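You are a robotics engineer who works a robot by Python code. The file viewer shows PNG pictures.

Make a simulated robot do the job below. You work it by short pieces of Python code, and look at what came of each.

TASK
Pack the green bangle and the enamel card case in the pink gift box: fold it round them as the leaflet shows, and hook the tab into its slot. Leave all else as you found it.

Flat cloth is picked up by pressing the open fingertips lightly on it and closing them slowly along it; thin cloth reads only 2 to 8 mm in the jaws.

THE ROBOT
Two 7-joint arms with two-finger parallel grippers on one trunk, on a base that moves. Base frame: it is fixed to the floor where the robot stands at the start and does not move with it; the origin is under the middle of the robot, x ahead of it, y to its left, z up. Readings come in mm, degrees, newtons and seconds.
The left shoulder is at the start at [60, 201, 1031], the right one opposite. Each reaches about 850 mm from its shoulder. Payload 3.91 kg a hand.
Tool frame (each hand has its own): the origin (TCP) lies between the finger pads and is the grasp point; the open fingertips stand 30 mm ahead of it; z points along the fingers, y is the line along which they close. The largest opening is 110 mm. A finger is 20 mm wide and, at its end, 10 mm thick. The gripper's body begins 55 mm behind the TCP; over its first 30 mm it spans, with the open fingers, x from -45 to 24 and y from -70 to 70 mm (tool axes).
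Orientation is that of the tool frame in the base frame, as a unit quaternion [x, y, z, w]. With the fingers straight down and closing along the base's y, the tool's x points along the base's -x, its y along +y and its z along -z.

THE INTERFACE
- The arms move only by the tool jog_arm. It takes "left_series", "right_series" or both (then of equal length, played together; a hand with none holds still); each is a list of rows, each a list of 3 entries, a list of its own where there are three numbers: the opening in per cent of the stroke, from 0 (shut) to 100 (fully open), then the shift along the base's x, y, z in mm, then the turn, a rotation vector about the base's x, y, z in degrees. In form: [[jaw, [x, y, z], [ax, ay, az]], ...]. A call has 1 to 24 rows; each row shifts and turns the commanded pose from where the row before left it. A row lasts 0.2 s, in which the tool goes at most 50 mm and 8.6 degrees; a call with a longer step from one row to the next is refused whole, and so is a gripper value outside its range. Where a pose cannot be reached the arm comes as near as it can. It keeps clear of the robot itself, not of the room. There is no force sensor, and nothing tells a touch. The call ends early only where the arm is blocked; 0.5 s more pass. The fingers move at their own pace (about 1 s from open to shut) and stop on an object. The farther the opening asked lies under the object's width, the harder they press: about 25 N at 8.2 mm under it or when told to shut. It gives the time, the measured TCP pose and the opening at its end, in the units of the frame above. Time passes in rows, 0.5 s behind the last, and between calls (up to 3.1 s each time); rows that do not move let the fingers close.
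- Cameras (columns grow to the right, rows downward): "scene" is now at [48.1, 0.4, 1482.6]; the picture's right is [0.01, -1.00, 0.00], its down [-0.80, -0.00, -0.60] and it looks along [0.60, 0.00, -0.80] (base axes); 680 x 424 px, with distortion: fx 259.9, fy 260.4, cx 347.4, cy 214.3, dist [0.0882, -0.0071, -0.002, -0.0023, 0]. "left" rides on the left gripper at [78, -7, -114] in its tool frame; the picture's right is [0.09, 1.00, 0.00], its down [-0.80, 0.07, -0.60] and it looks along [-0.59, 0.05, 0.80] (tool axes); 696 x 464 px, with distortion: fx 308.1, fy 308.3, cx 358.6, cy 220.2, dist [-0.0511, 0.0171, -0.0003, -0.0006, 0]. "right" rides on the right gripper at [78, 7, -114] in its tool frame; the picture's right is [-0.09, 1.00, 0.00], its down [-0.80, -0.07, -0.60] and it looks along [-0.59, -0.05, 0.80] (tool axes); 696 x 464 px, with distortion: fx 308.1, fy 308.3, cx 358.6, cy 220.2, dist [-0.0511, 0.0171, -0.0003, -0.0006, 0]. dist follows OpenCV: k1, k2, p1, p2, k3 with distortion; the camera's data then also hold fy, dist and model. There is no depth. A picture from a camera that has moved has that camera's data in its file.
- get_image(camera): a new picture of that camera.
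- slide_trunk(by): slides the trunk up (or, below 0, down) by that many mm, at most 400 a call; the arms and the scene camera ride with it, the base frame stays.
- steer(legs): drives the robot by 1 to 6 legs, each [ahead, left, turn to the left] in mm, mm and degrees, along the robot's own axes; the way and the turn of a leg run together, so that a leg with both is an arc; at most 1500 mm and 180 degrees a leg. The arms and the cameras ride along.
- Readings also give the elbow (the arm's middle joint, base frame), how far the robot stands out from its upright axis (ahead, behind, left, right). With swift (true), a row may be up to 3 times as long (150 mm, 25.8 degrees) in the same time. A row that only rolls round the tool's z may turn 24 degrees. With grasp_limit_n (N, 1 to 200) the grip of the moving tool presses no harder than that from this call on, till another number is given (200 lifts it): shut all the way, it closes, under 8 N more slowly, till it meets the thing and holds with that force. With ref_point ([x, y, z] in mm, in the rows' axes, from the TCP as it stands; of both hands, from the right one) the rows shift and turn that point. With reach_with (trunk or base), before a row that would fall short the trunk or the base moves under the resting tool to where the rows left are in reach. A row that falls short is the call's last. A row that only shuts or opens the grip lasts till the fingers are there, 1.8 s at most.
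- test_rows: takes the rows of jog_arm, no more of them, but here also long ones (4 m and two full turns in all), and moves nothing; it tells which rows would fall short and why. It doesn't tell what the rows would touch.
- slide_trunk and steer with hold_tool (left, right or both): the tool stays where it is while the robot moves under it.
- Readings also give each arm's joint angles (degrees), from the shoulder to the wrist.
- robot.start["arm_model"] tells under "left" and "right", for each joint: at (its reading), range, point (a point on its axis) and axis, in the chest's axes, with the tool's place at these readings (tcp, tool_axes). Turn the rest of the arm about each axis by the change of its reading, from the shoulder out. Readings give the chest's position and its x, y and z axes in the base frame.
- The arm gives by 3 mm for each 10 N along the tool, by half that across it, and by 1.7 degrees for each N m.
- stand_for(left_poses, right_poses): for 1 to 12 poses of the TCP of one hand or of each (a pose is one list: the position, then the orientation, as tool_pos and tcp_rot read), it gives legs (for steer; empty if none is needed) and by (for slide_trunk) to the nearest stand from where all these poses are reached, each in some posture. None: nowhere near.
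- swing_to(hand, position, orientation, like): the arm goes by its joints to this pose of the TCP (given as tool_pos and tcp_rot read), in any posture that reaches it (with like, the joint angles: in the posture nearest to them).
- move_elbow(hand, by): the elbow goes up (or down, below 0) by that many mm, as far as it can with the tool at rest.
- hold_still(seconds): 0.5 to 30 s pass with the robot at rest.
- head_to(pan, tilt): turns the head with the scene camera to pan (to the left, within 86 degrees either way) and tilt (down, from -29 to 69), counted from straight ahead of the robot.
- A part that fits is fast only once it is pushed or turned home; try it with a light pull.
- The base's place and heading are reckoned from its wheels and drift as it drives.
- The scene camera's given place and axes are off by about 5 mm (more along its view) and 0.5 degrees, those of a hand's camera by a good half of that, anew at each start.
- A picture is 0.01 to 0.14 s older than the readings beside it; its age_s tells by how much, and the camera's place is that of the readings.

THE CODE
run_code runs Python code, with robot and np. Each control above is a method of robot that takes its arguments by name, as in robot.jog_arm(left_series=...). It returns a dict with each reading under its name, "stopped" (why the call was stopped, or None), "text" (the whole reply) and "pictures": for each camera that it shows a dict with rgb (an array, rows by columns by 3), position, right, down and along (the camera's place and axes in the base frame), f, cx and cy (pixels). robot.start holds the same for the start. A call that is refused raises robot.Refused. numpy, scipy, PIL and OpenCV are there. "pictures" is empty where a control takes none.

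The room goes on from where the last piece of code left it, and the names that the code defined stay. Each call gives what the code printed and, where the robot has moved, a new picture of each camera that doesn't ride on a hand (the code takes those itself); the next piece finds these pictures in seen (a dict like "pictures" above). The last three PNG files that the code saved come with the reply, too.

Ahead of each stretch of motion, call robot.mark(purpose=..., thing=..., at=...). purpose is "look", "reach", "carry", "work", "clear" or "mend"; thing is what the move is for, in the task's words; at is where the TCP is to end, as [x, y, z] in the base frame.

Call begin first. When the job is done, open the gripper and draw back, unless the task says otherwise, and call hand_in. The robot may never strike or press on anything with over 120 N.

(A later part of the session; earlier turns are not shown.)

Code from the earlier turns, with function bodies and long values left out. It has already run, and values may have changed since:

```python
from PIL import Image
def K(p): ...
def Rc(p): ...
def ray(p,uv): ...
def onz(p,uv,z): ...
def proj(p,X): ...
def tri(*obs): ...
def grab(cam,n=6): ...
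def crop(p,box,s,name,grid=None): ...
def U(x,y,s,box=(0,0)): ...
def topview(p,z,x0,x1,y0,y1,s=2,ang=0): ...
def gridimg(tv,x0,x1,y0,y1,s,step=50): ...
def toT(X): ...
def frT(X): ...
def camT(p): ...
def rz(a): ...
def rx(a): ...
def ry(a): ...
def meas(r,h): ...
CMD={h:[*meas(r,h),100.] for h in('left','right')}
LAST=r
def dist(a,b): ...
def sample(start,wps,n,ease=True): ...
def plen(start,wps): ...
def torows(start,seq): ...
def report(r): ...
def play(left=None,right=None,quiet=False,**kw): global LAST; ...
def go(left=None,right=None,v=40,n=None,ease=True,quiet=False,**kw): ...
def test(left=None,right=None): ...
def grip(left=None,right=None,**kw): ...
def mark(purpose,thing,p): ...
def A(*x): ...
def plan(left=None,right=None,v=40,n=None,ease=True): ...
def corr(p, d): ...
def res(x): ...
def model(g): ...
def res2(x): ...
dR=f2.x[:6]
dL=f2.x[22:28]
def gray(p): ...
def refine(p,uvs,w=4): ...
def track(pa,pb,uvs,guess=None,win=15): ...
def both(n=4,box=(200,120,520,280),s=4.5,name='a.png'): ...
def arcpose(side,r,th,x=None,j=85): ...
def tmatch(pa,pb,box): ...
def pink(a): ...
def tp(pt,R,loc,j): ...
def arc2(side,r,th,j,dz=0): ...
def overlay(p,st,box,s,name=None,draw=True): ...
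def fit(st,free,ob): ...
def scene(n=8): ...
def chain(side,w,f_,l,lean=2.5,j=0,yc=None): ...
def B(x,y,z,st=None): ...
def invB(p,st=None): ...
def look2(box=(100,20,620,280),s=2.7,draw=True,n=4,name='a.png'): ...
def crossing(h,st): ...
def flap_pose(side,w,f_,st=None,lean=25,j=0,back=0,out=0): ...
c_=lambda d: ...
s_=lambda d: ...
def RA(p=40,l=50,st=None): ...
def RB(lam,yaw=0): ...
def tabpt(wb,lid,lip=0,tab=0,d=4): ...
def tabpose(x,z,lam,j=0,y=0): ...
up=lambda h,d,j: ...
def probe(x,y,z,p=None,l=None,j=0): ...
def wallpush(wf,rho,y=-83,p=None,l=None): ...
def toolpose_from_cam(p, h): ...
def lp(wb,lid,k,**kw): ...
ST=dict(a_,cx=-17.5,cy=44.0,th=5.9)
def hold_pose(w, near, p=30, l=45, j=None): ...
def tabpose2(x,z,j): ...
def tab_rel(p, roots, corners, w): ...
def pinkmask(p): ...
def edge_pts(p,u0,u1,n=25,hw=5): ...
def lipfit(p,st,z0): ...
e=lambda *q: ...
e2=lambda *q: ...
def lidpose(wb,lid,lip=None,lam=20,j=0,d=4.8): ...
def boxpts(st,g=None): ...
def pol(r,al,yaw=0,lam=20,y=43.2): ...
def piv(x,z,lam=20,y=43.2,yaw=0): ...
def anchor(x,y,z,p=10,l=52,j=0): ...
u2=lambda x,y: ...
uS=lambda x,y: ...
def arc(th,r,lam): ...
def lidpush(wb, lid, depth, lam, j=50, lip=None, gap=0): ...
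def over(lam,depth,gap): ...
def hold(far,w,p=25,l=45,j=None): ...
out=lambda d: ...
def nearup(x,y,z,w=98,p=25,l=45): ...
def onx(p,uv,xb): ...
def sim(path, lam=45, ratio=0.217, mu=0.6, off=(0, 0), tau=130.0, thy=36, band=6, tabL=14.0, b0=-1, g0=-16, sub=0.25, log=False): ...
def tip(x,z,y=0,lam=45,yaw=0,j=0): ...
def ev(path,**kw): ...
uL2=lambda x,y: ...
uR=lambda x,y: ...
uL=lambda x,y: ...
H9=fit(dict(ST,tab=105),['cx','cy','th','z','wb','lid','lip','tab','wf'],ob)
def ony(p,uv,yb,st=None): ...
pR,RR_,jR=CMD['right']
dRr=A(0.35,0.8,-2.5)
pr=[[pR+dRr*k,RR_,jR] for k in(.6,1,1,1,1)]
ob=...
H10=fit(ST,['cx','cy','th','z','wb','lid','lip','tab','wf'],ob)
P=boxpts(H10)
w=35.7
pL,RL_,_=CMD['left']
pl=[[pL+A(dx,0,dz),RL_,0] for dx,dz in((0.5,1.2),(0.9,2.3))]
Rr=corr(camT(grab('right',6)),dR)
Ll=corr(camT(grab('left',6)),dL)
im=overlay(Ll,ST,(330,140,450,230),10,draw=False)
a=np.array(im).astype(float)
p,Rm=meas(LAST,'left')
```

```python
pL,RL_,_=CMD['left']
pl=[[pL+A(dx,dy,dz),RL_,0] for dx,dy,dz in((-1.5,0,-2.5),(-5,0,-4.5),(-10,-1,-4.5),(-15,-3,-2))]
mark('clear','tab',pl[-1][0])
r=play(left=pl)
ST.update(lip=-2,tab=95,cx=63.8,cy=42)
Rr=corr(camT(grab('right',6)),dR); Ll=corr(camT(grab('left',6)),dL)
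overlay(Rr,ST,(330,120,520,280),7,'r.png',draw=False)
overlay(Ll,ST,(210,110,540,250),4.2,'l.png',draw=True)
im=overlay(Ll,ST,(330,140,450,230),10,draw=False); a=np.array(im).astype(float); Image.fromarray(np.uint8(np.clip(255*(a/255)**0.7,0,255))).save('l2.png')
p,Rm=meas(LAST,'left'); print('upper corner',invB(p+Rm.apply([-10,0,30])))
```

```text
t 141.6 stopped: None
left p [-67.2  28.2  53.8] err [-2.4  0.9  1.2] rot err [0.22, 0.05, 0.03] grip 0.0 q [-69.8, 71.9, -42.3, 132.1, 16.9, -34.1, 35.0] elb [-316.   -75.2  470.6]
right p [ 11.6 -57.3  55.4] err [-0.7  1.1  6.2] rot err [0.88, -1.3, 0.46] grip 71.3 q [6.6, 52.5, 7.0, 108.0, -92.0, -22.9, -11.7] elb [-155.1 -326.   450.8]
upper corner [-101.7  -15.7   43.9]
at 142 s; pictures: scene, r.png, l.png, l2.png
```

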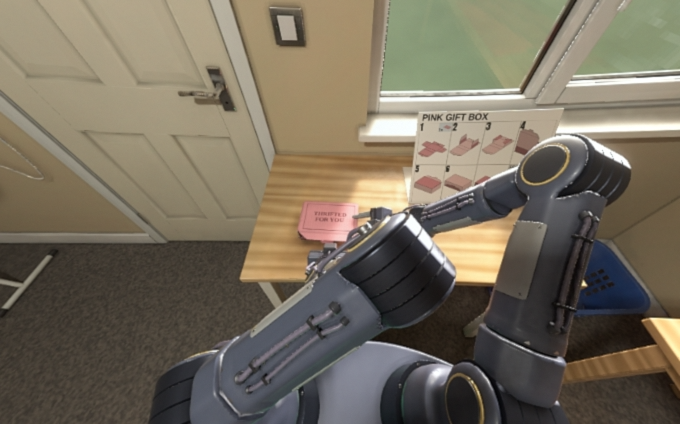

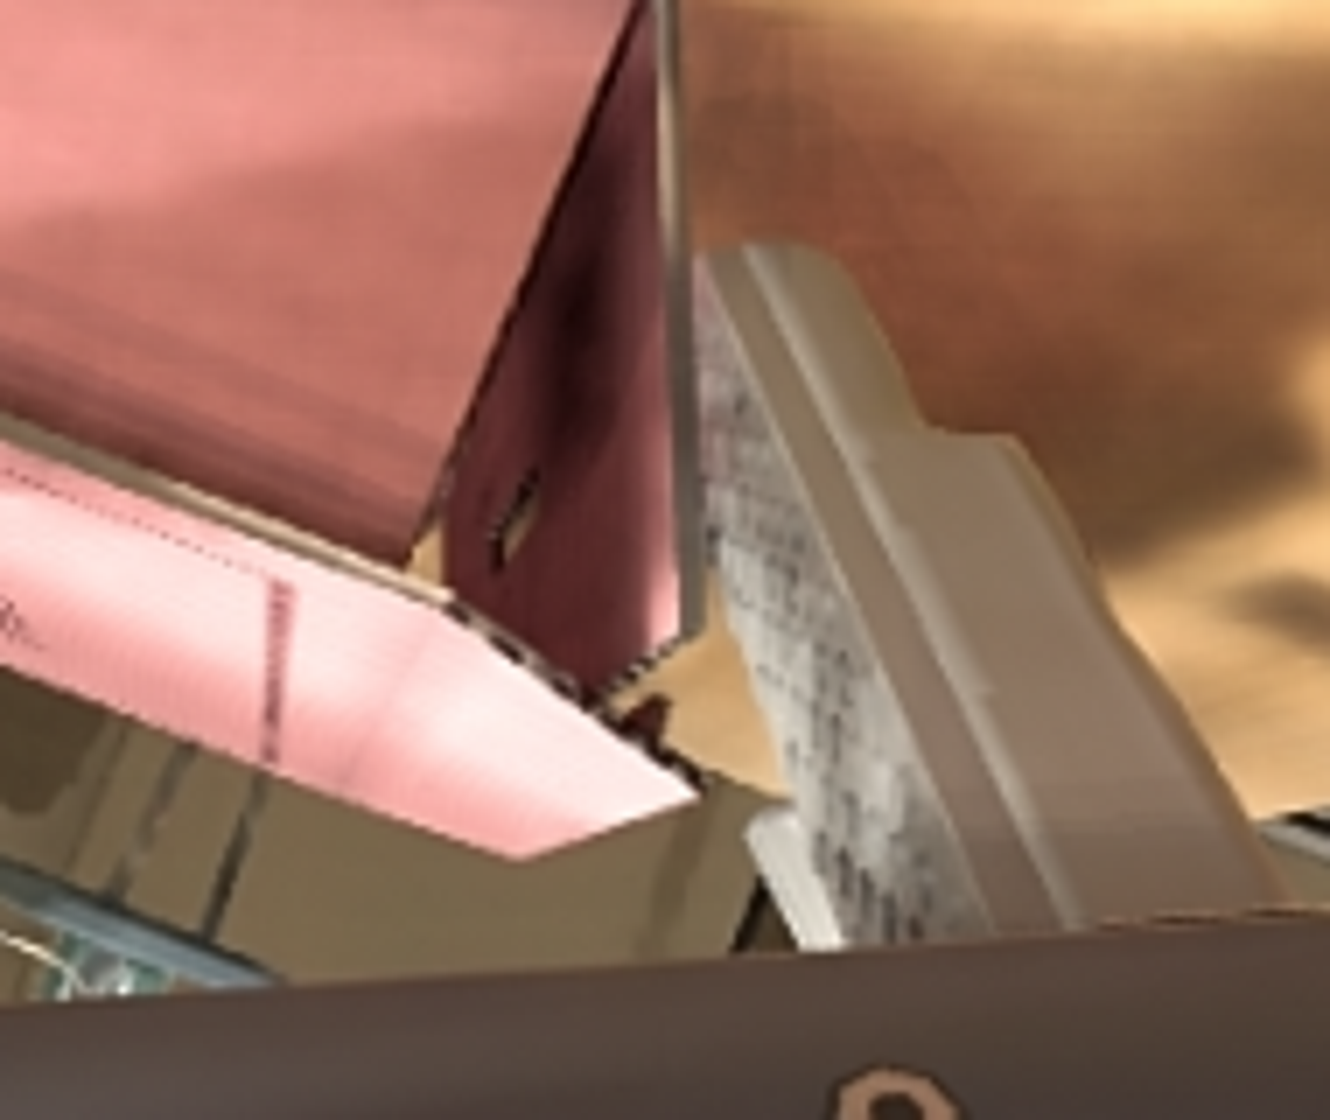

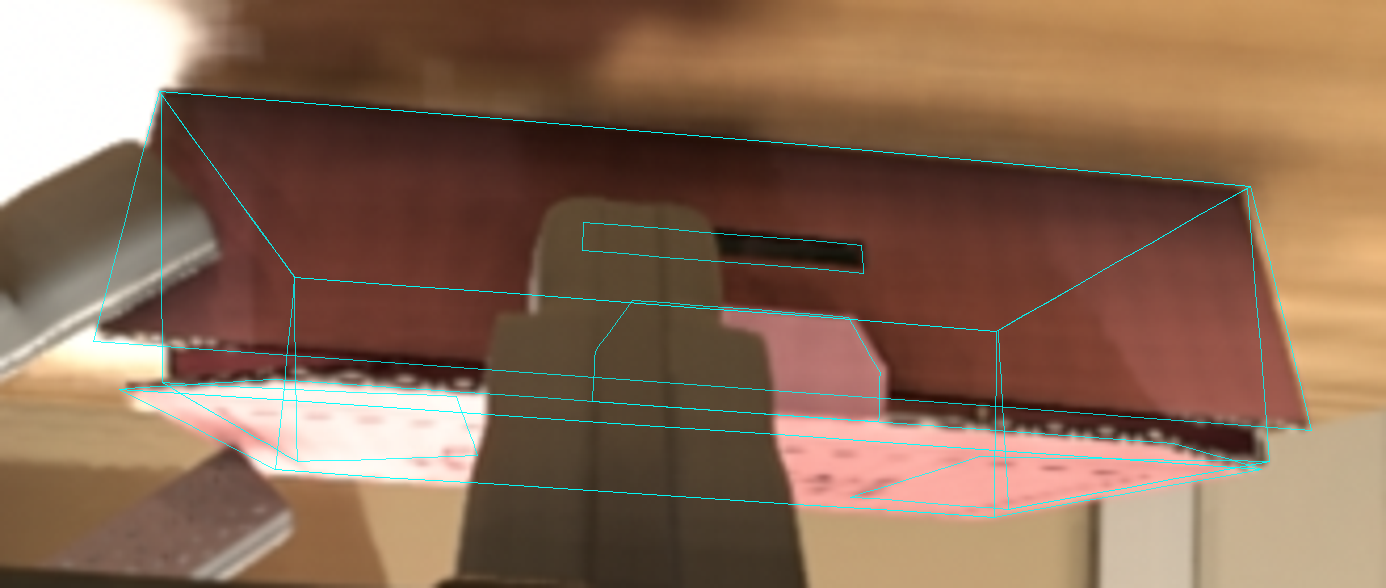

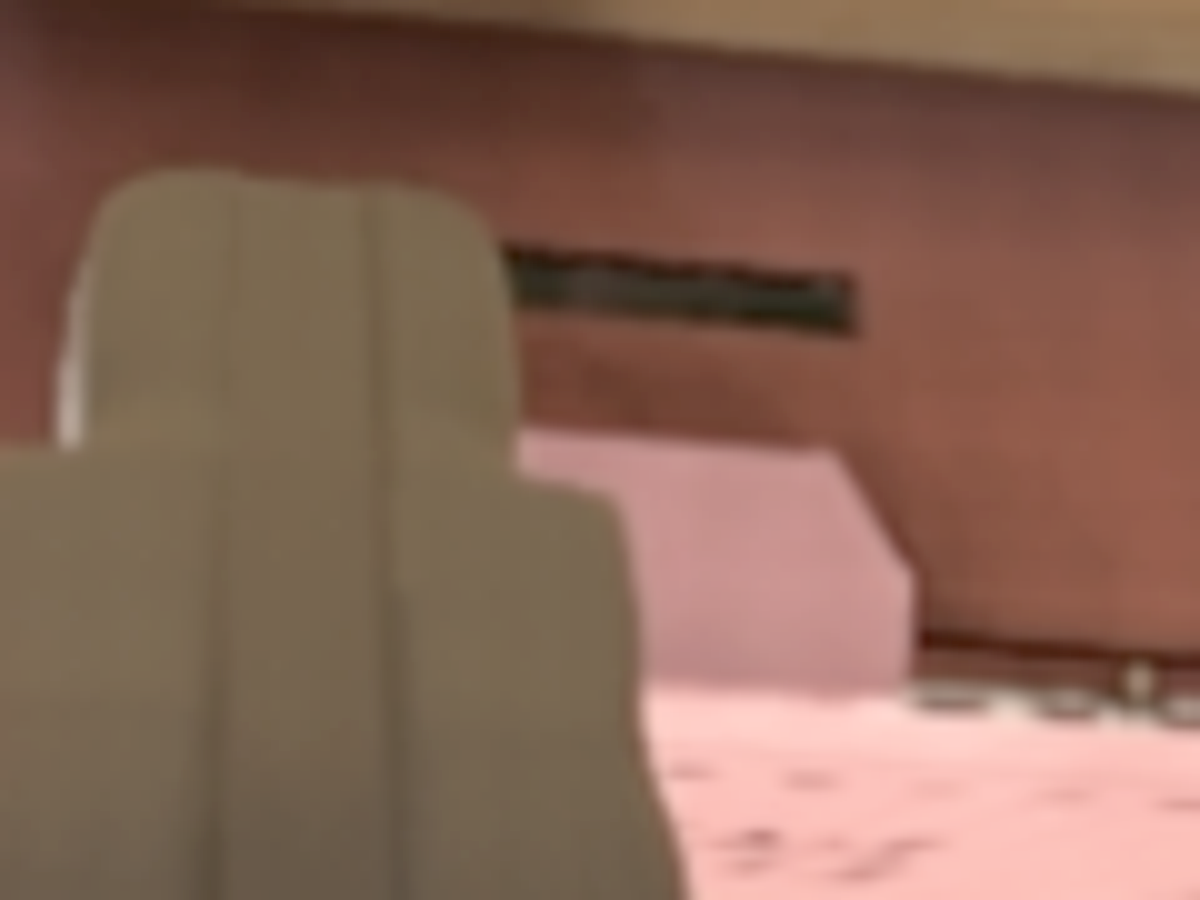

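```python
ob=[(Ll,'ttL',uL2(830,449)),(Ll,'tsL',uL2(915,572)),(Ll,'tbL',uL2(915,690)),(Ll,'s1L',uL2(853,270)),(Ll,'s2L',uL2(856,336)),(Ll,'lipL',uL(1173,446)),(Ll,'lipR',uL(285,384)),(Ll,'lidR',uL(127,390)),(Ll,'lidL',uL(1260,470)),
(Ll,'bNR',uL(161,92)),(Ll,'bNL',uL(1246,189)),(Ll,'fwR',uL(97,334)),(Ll,'fwL',uL(1308,428)),
(Rr,'lipL',uR(521,861)),(Rr,'lidR',uR(446,612)),(Rr,'lipR',uR(701,800)),(Rr,'fwR',uR(688,633)),(Rr,'ttR',uR(664,697))]
H11=fit(ST,['cx','cy','th','z','wb','lid','lip','tab','wf'],ob)
P=boxpts(H11); print({k:np.round(invB(P[k],H11),1).tolist() for k in('lidL','tbL','tsL','ttL','fwR')})
for g in(80,90,100,110):
    P=boxpts(dict(H11,tab=g)); print(g,(proj(Rr,P['ttR'])[0]-(330,120))*7,(proj(Rr,P['ttL'])[0]-(330,120))*7)
im=overlay(Rr,H11,(395,195,455,245),20,'r.png',draw=True)
```

```text
{'cx': 64.5, 'cy': 41.7, 'th': -2.2, 'z': -3.0, 'wb': 90.9, 'lid': 89.1, 'lip': -0.6, 'tab': 91.0, 'wf': 67.5} res [0.5, 0.8, -0.7, 1.7, -1.1, 1.7, 0.9, 1.3, 1.2, 1.3, -0.4, -0.5, 0.2, -1.3, -0.4, 0.4, -1.2, 0.7, 0.4, -0.7, 0.4, 0.1, 0.1, 0.6, 1.1, 0.1, 0.3, 0.2, 0.2, -0.8, 1.9, -1.5, 0.2, -1.9, 0.4, -0.1]
{'lidL': [-63.2, 90.6, 49.1], 'tbL': [-89.2, 19.7, 49.4], 'tsL': [-89.1, 19.7, 42.4], 'ttL': [-89.1, 15.0, 34.9], 'fwR': [-78.7, -90.6, 43.7]}
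80 [688.1 705.5] [636.5 735.9]
90 [666.2 694. ] [617.2 725.8]
100 [642.7 686.5] [596.5 719.2]
110 [618.3 683.2] [575.  716.2]
at 142 s; pictures: r.png
```

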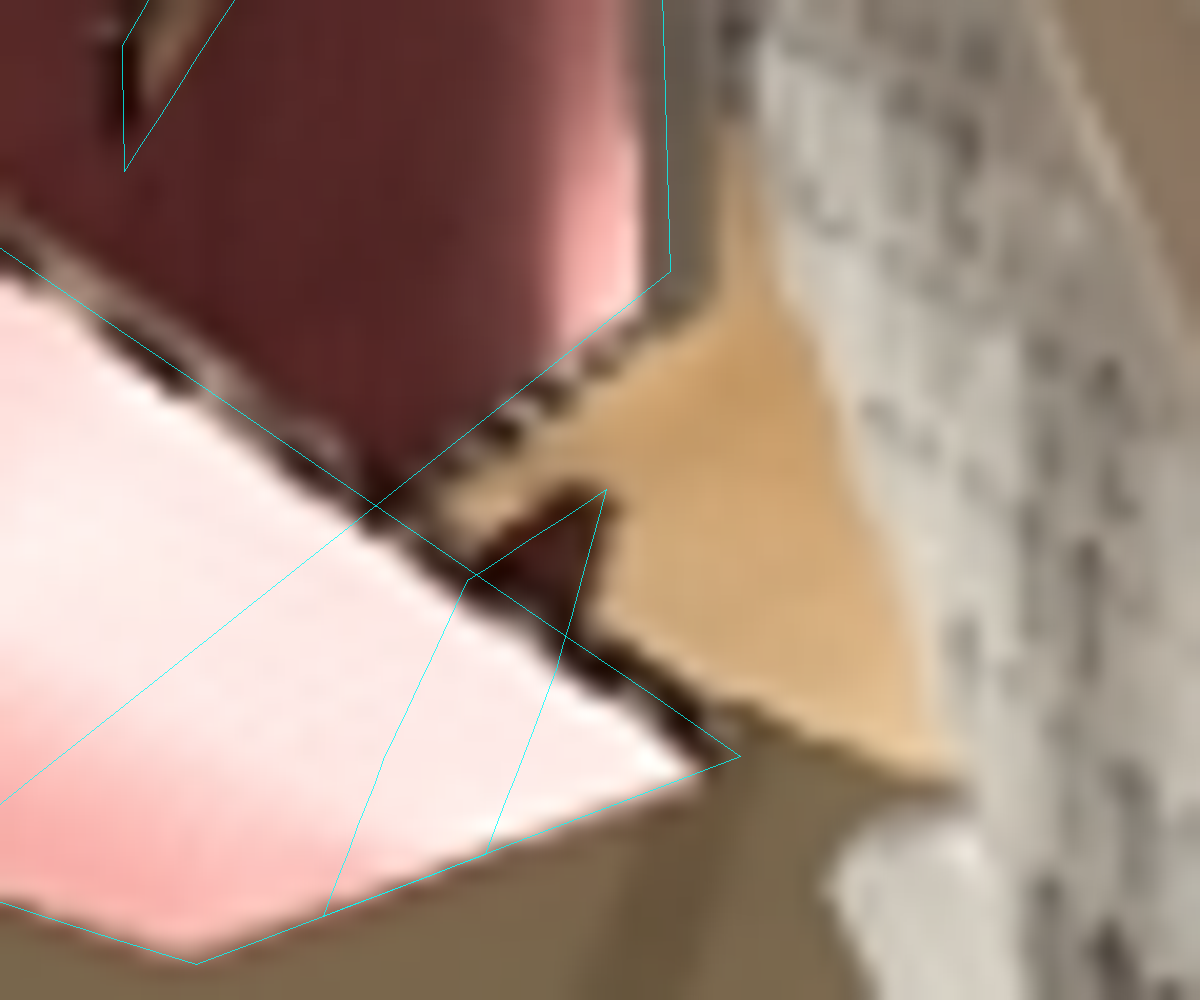

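```python
ST.update(H11); ST.update(z=-3.1)
lw=[tip(-102,62,-14,44,j=10),tip(-70,80,-12,34,j=30),tip(10,76,-14,17,j=55),tip(72,68,-30,5,j=55),tip(88,46,-42,0,j=55),tip(86,18,-42,0,j=55)]
pl=plan(left=lw,v=36)['left']+[tip(83.5,12,-42,0,j=55),tip(82.3,12,-42,0,j=55)]
pR,RR_,jR=CMD['right']; n=len(pl)
pr=[[pR,RR_,jR]]*(n-2)+[[pR+A(-.2,-.5,1.5),RR_,jR],[pR+A(-.4,-1,3),RR_,jR]]
pr+=[[pR+A(-.4+dx,-1,3),RR_,j/1.1] for dx,j in((2.5,70.4),(5,67),(7.5,67),(9.5,67))]
pl+=[pl[-1]]*4
print(len(pl)); t=test(left=pl,right=pr)
if 'every row' in t['text']:
    mark('work','front wall of the pink gift box',pl[-1][0])
    r=play(left=pl,right=pr)
    ST.update(wf=89)
    Rr=corr(camT(grab('right',6)),dR); Ll=corr(camT(grab('left',6)),dL); S=scene()
    overlay(Rr,ST,(150,30,540,290),3.5,'r.png',draw=True)
    overlay(Ll,ST,(0,0,696,300),2,'l.png',draw=True)
```

```text
17
every row is in reach
t 145.2 stopped: None
left p [138.5  -2.7  38.8] err [1.9 0.3 0.7] rot err [0.16, -0.2, 0.02] grip 60.6 q [-24.3, 75.6, -20.9, 49.8, 1.0, 61.8, 14.7] elb [-129.1   76.8  392.7]
right p [ 19.  -58.7  55.5] err [-2.3  0.6  3.3] rot err [0.7, -0.56, 0.59] grip 69.4 q [5.3, 52.5, 5.5, 106.5, -96.2, -23.9, -6.1] elb [-157.5 -321.1  452. ]
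at 145 s; pictures: scene, r.png, l.png
```

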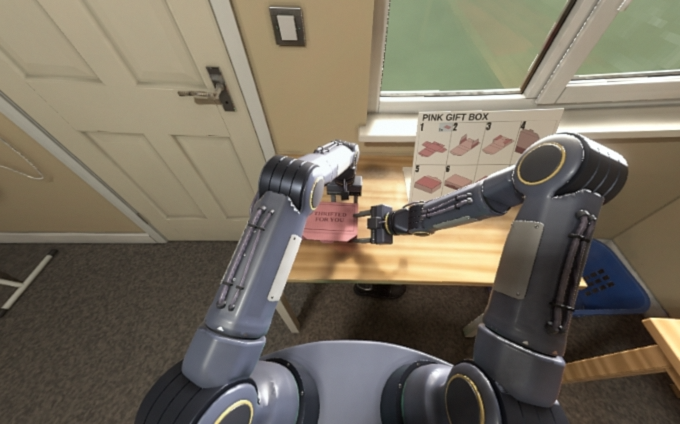

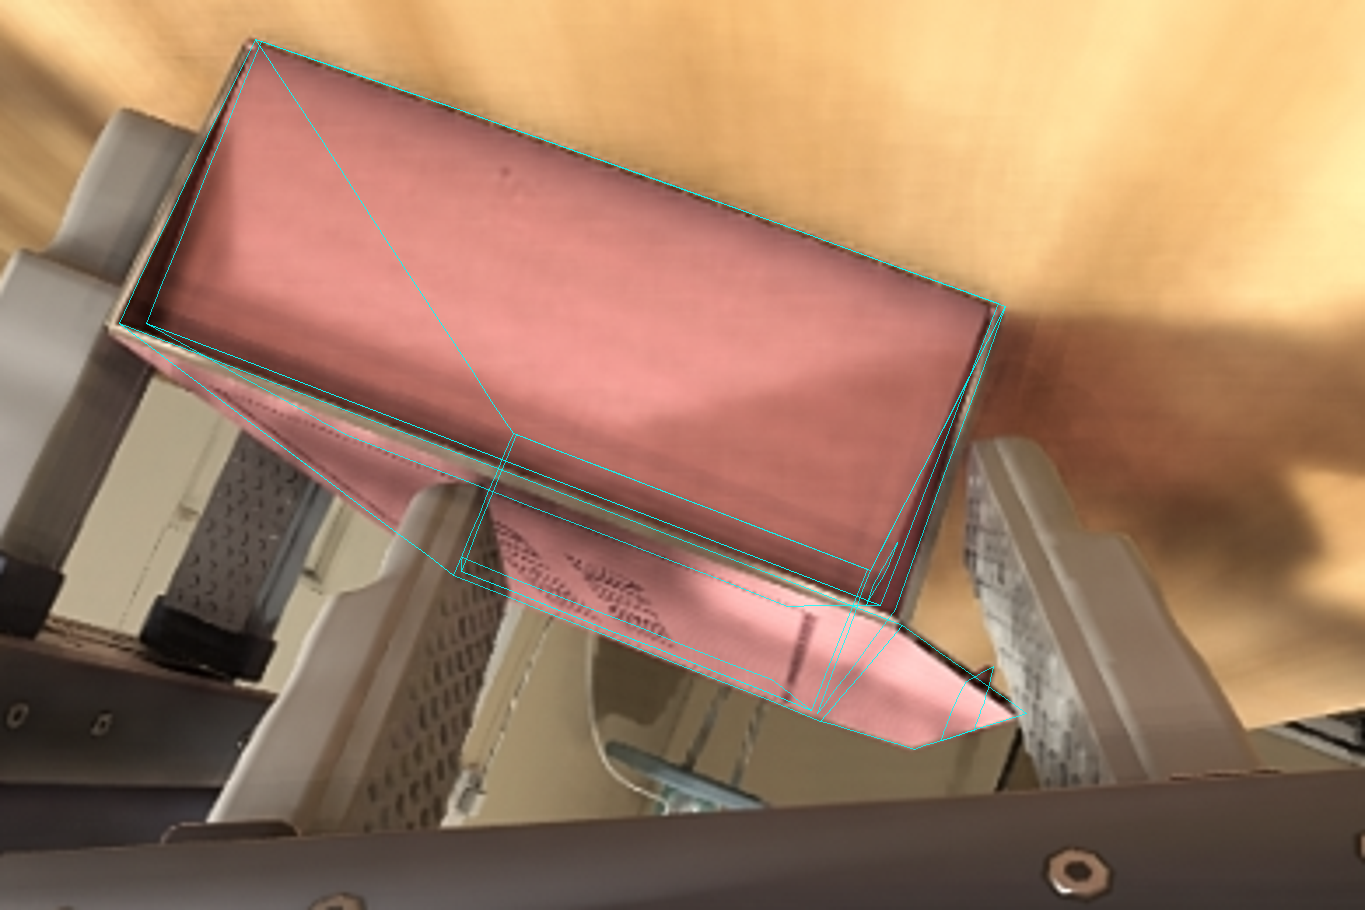

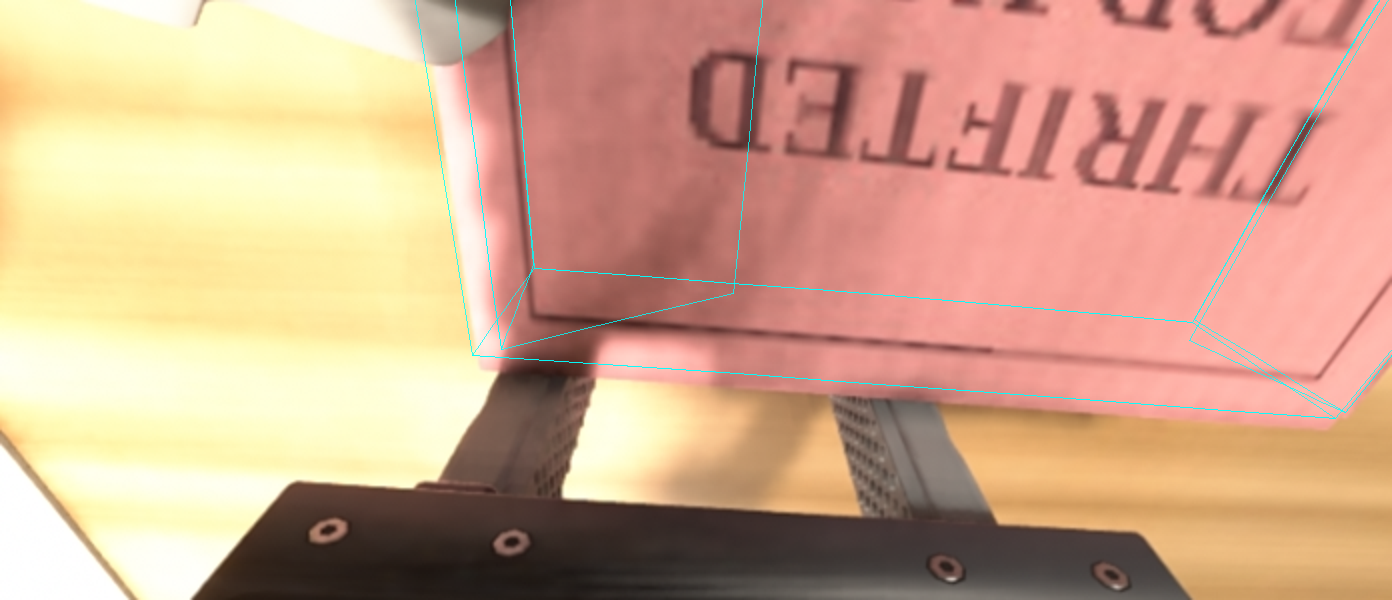

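```python
Rr=corr(camT(grab('right',12)),dR)
im=overlay(Rr,ST,(375,100,465,230),8,draw=False); a=np.array(im).astype(float); Image.fromarray(np.uint8(255*(a/255)**0.7)).save('r.png')
im=overlay(Rr,ST,(380,180,440,225),20,draw=False); a=np.array(im).astype(float); Image.fromarray(np.uint8(255*(a/255)**0.7)).save('r2.png')
p,Rm=meas(LAST,'right'); w=34.7; print(invB(p+Rm.apply([10,-w,30])),invB(p+Rm.apply([10,w,30])),invB(p+Rm.apply([-10,w,30])))
p,Rm=meas(LAST,'left'); print(invB(p+Rm.apply([10,-35,30])))
```

```text
[  1.2 -85.8  48.2] [-61.4 -88.4  18.3] [-68.1 -74.7  31.2]
[ 65.7 -76.5  11.8]
at 145 s; pictures: r.png, r2.png
```

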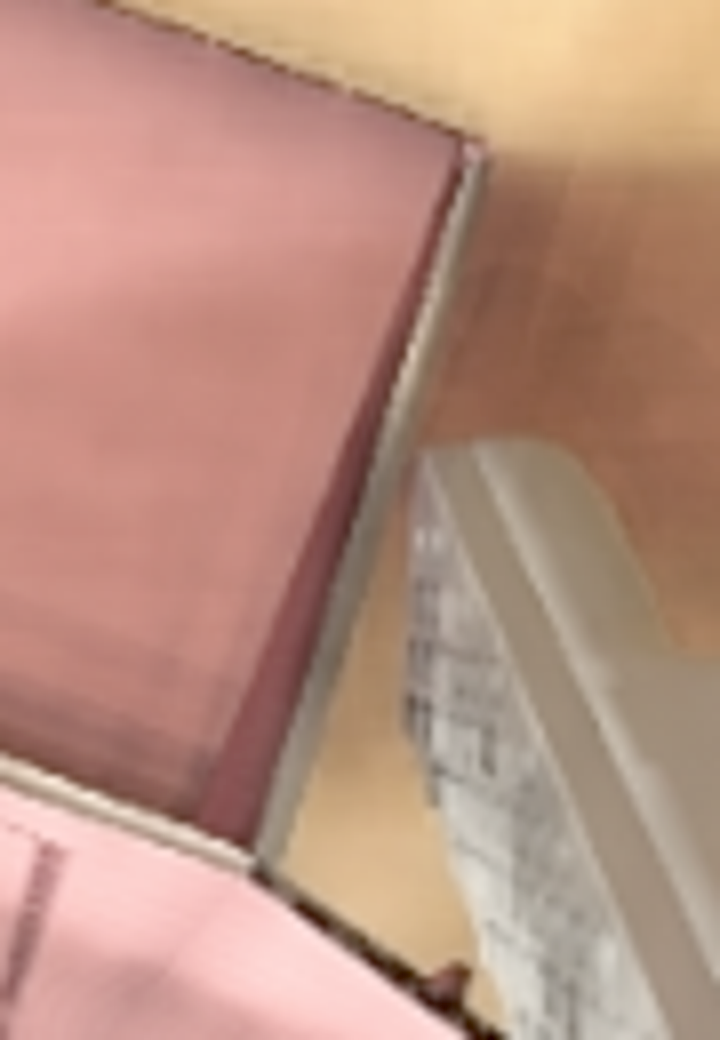

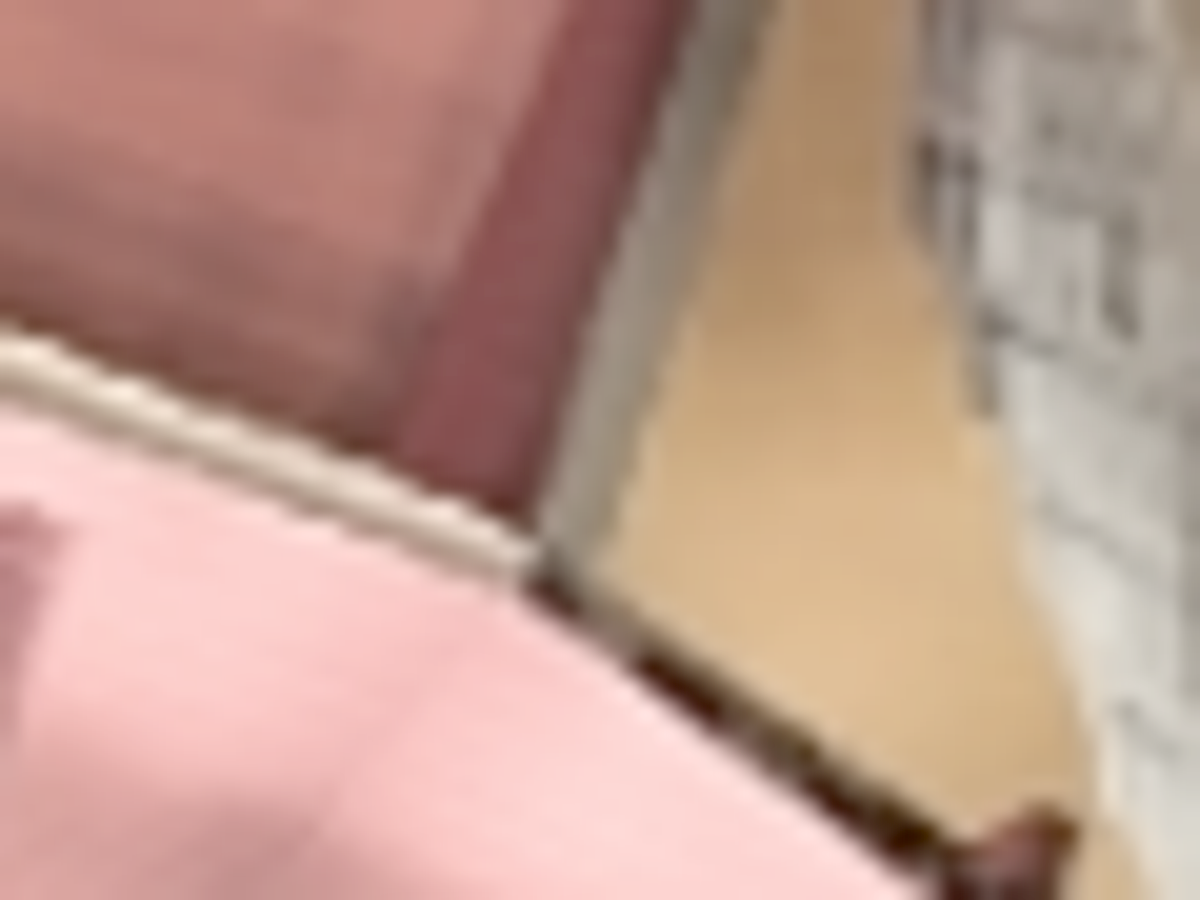

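```python
pR,RR_,jR=CMD['right']
pr=[[pR+A(0,0,1.6),RR_,jR],[pR+A(0.6,0,3),RR_,jR],[pR+A(1.6,0,3.2),RR_,jR]]
mark('work','front wall of the pink gift box',pr[-1][0])
r=play(right=pr)
Rr=corr(camT(grab('right',12)),dR)
overlay(Rr,ST,(150,30,540,290),3.5,'r.png',draw=True)
im=overlay(Rr,ST,(380,180,440,225),20,draw=False); a=np.array(im).astype(float); Image.fromarray(np.uint8(255*(a/255)**0.7)).save('r2.png')
p,Rm=meas(LAST,'right'); w=LAST['right_grip_width']/2; print(invB(p+Rm.apply([10,-w,30])),invB(p+Rm.apply([10,w,30])),invB(p+Rm.apply([-10,w,30])))
```

```text
t 146.1 stopped: None
left p [138.6  -3.5  38.9] err [ 2.1 -0.5  0.8] rot err [0.16, -0.2, 0.13] grip 60.6 q [-24.3, 75.6, -20.9, 49.8, 1.1, 61.8, 14.8] elb [-129.1   76.8  392.7]
right p [ 19.7 -57.8  56.7] err [-3.2  1.5  1.3] rot err [0.48, -0.15, 0.57] grip 69.3 q [4.6, 52.2, 4.9, 106.2, -97.5, -24.0, -4.2] elb [-158.8 -319.3  455.9]
[  1.7 -84.9  49. ] [-61.  -87.5  19.6] [-67.6 -73.8  32.5]
at 146 s; pictures: scene, r.png, r2.png
```

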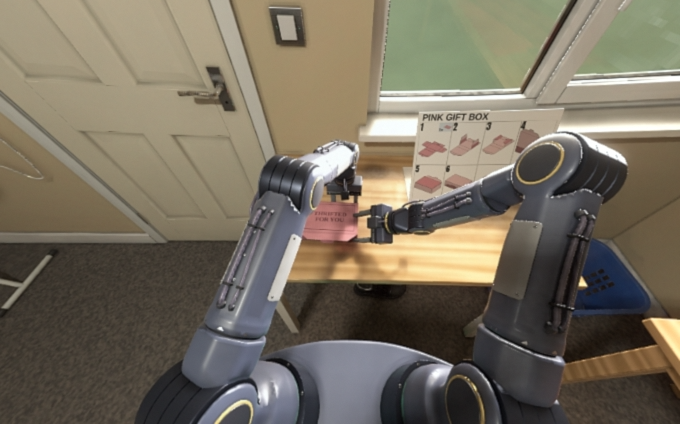

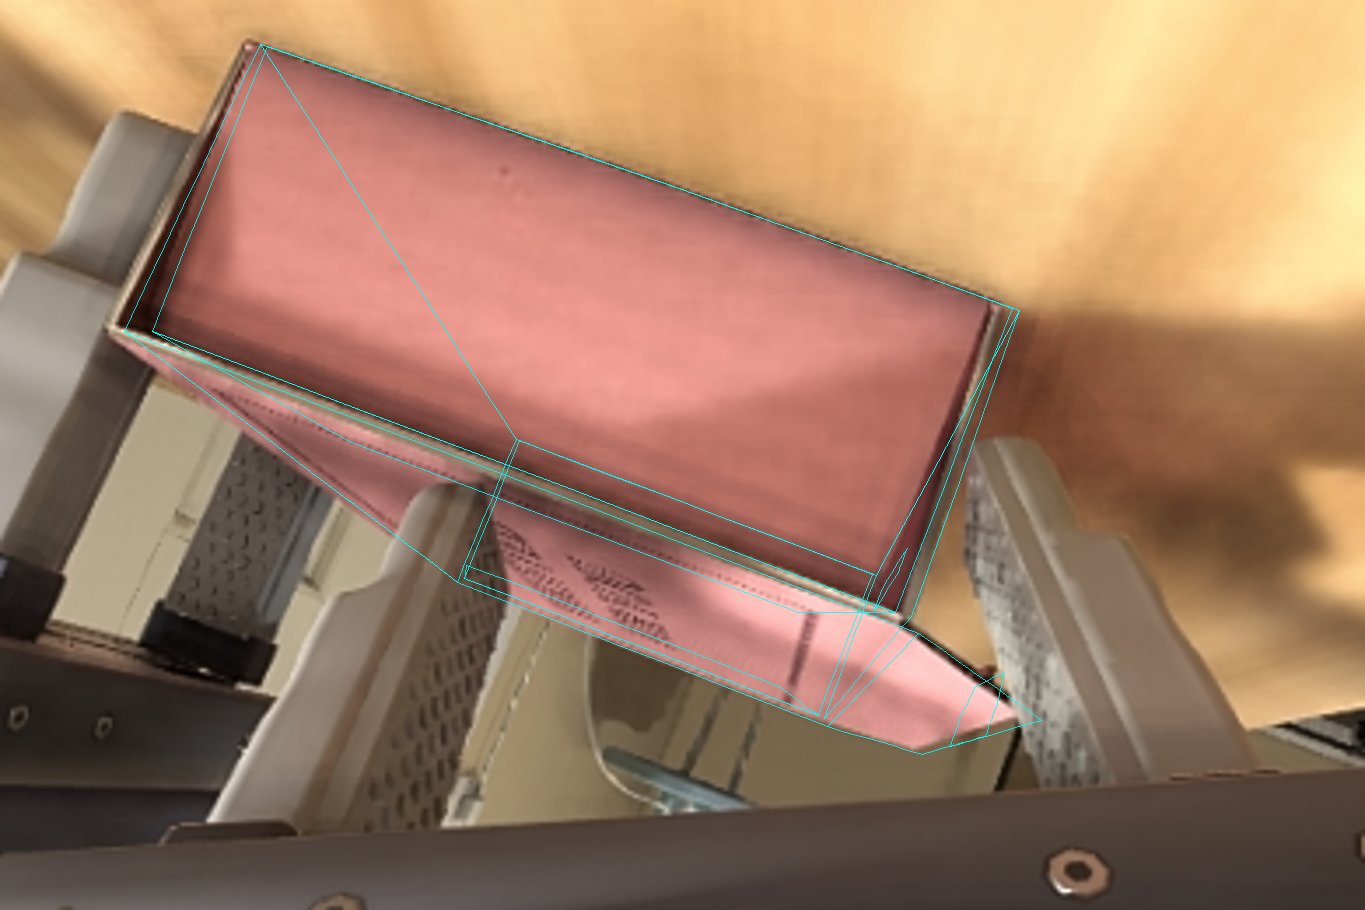

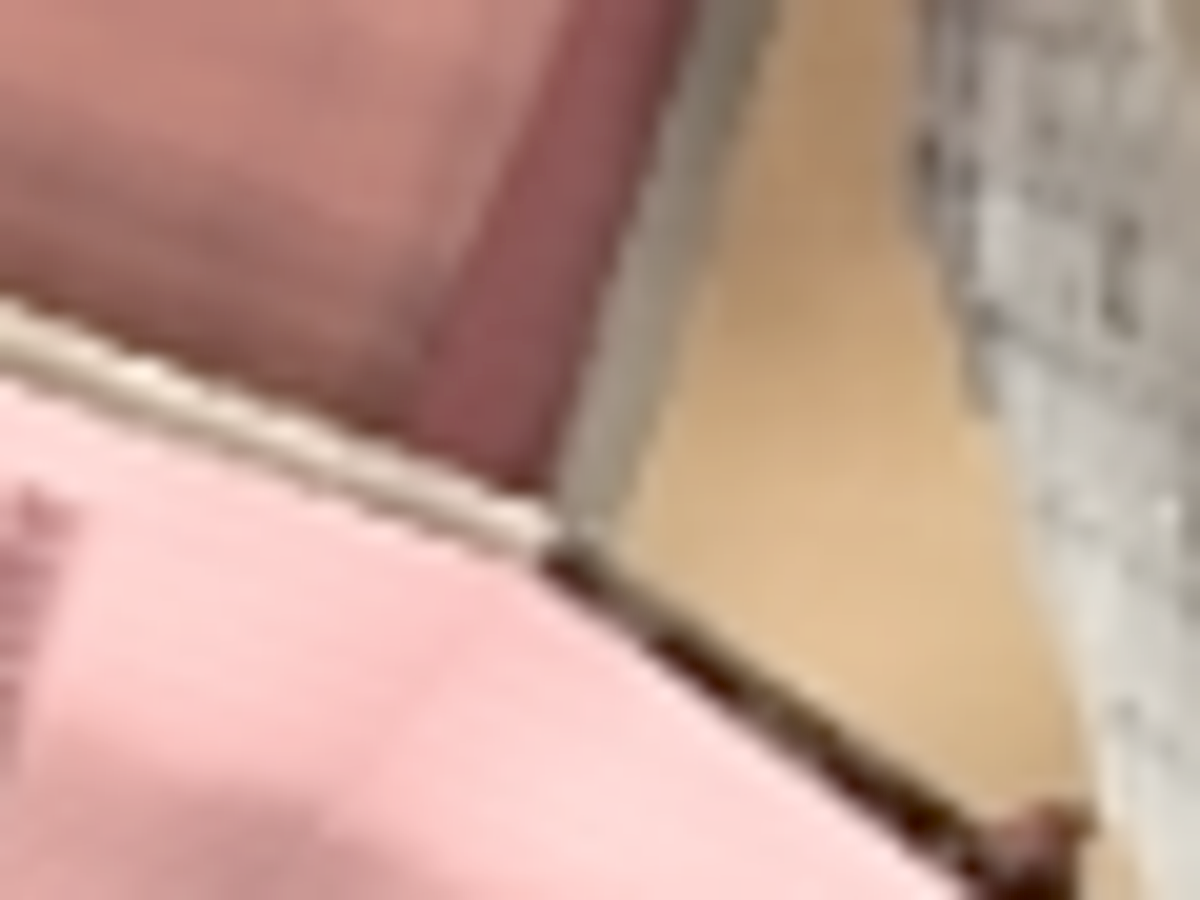

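```python
pR,RR_,jR=CMD['right']; nl=A(10,34.7,30); pn=pR+RR_.apply(nl)
def rotn(deg,d=(0,0,0)): return tp(pn+A(*d),rz(ST['th'])*ry(-deg)*rz(-ST['th'])*RR_,nl,jR)
pr=[rotn(1.3,(-1.5,0,0)),rotn(2.5,(-1.5,0,0.3)),rotn(2.5,(0,0,0.3))]
print(invB(pr[-1][0]+pr[-1][1].apply([10,-34.7,30]))-invB(pR+RR_.apply([10,-34.7,30])))
mark('work','front wall of the pink gift box',pr[-1][0])
r=play(right=pr)
Rr=corr(camT(grab('right',12)),dR)
overlay(Rr,ST,(150,30,540,290),3.5,'r.png',draw=True)
im=overlay(Rr,ST,(380,180,440,225),20,draw=False); a=np.array(im).astype(float); Image.fromarray(np.uint8(255*(a/255)**0.7)).save('r2.png')
p,Rm=meas(LAST,'right'); w=LAST['right_grip_width']/2; print(invB(p+Rm.apply([10,-w,30])),invB(p+Rm.apply([10,w,30])),invB(p+Rm.apply([-10,w,30])))
```

```text
[-1.3  0.   3. ]
t 146.9 stopped: None
left p [138.3  -3.5  38.8] err [ 1.7 -0.5  0.7] rot err [0.25, -0.07, 0.13] grip 60.6 q [-24.4, 75.5, -20.9, 50.0, 1.1, 61.8, 14.8] elb [-127.9   75.6  392.9]
right p [ 18.2 -58.3  57.7] err [-3.   0.9  1.2] rot err [0.4, 0.35, 0.46] grip 68.1 q [6.5, 52.2, 7.2, 107.8, -91.6, -22.2, -12.5] elb [-154.9 -327.7  451.1]
[  0.1 -85.6  51.2] [-60.5 -88.1  20.2] [-67.6 -74.4  32.8]
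at 147 s; pictures: scene, r.png, r2.png
```

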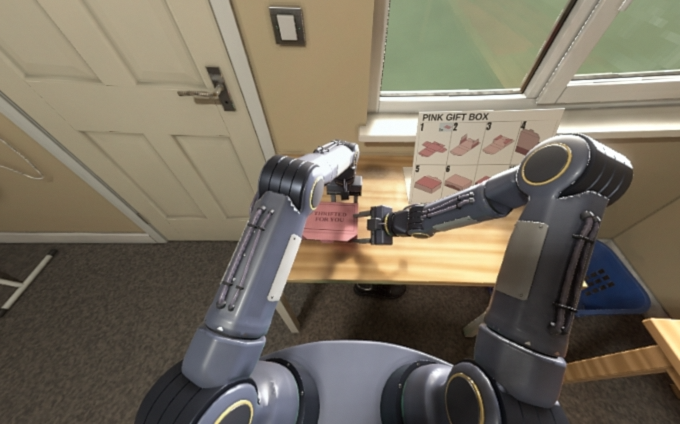

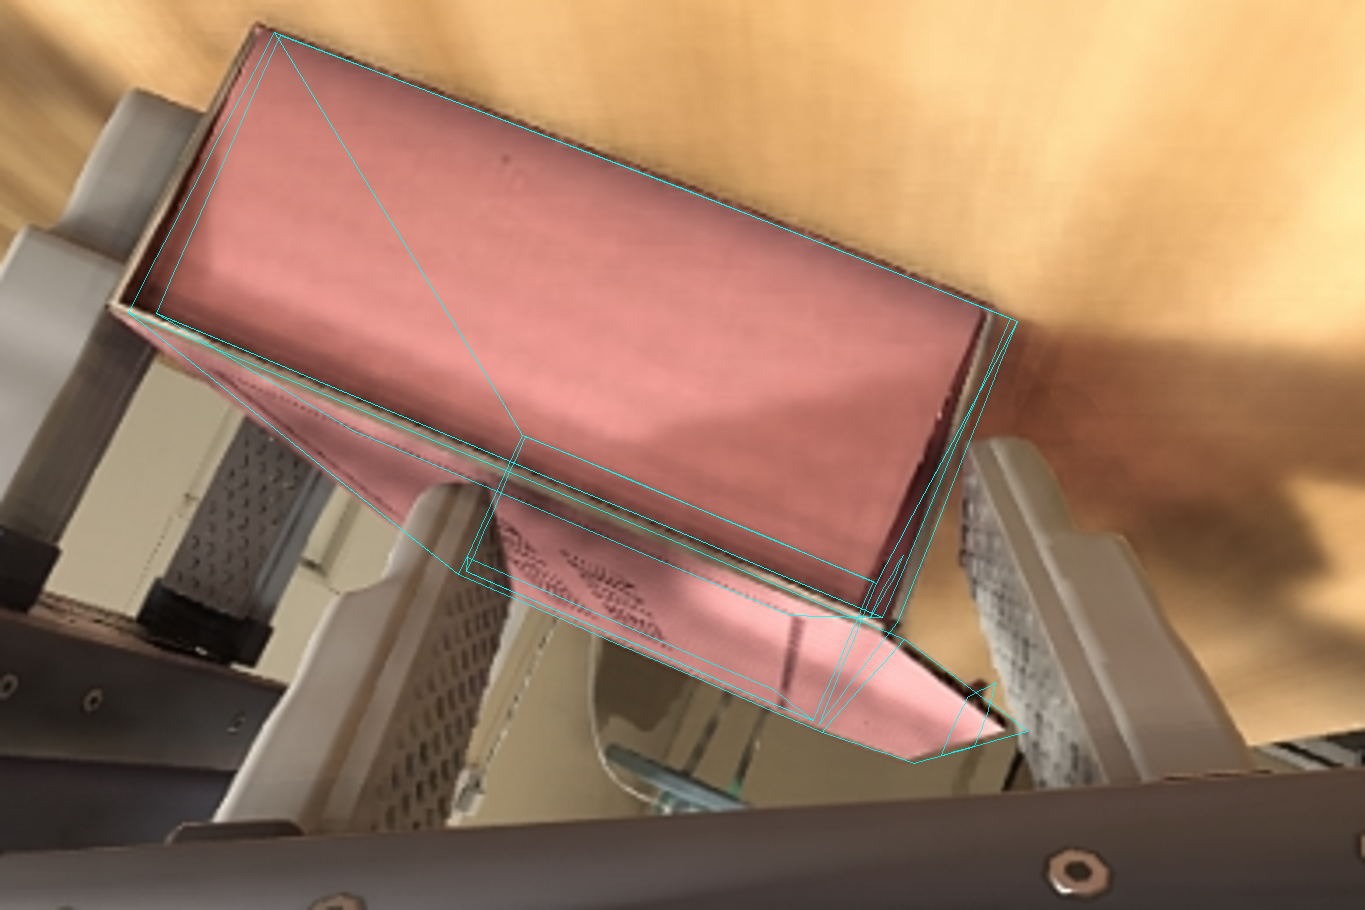

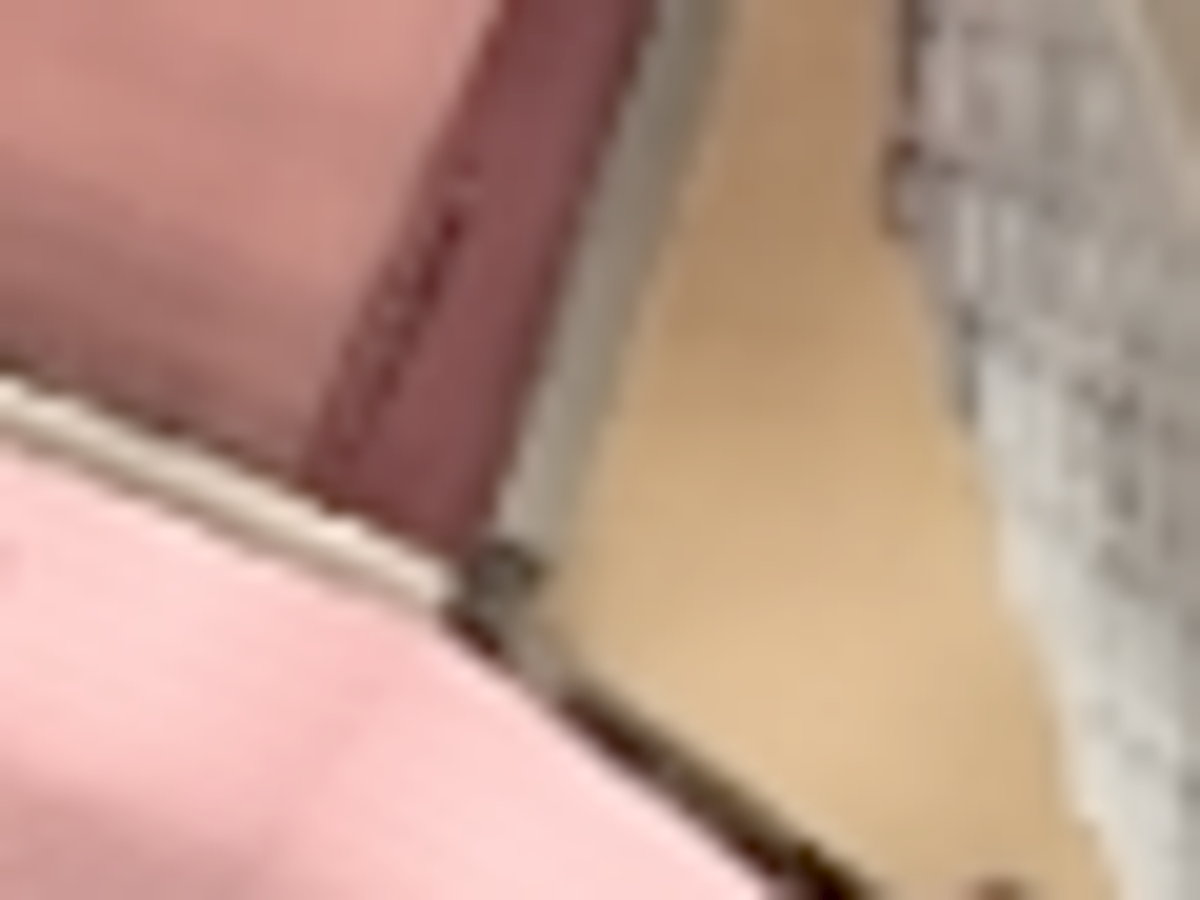

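```python
pr=[rotn(2.5,(1.5,0,0.3)),rotn(2.5,(3,0,0.3))]
mark('work','front wall of the pink gift box',pr[-1][0])
r=play(right=pr)
Rr=corr(camT(grab('right',12)),dR)
overlay(Rr,ST,(150,30,540,290),3.5,'r.png',draw=False)
im=overlay(Rr,ST,(380,180,440,225),20,draw=False); a=np.array(im).astype(float); Image.fromarray(np.uint8(255*(a/255)**0.7)).save('r2.png')
p,Rm=meas(LAST,'right'); w=LAST['right_grip_width']/2; print(invB(p+Rm.apply([10,-w,30])),invB(p+Rm.apply([10,w,30])),invB(p+Rm.apply([-10,w,30])))
```

```text
t 147.5 stopped: None
left p [138.3  -3.5  38.8] err [ 1.7 -0.5  0.7] rot err [0.25, -0.07, 0.24] grip 60.6 q [-24.4, 75.6, -20.9, 49.9, 1.1, 61.7, 14.8] elb [-127.9   73.8  393.6]
right p [ 20.4 -58.3  56.4] err [-3.8  1.  -0.1] rot err [0.45, 0.45, 0.51] grip 68.4 q [6.2, 52.4, 6.8, 107.0, -93.1, -22.6, -10.8] elb [-157.8 -326.7  452.3]
[  2.3 -85.4  50. ] [-58.6 -88.   18.8] [-65.6 -74.2  31.5]
at 148 s; pictures: scene, r.png, r2.png
```

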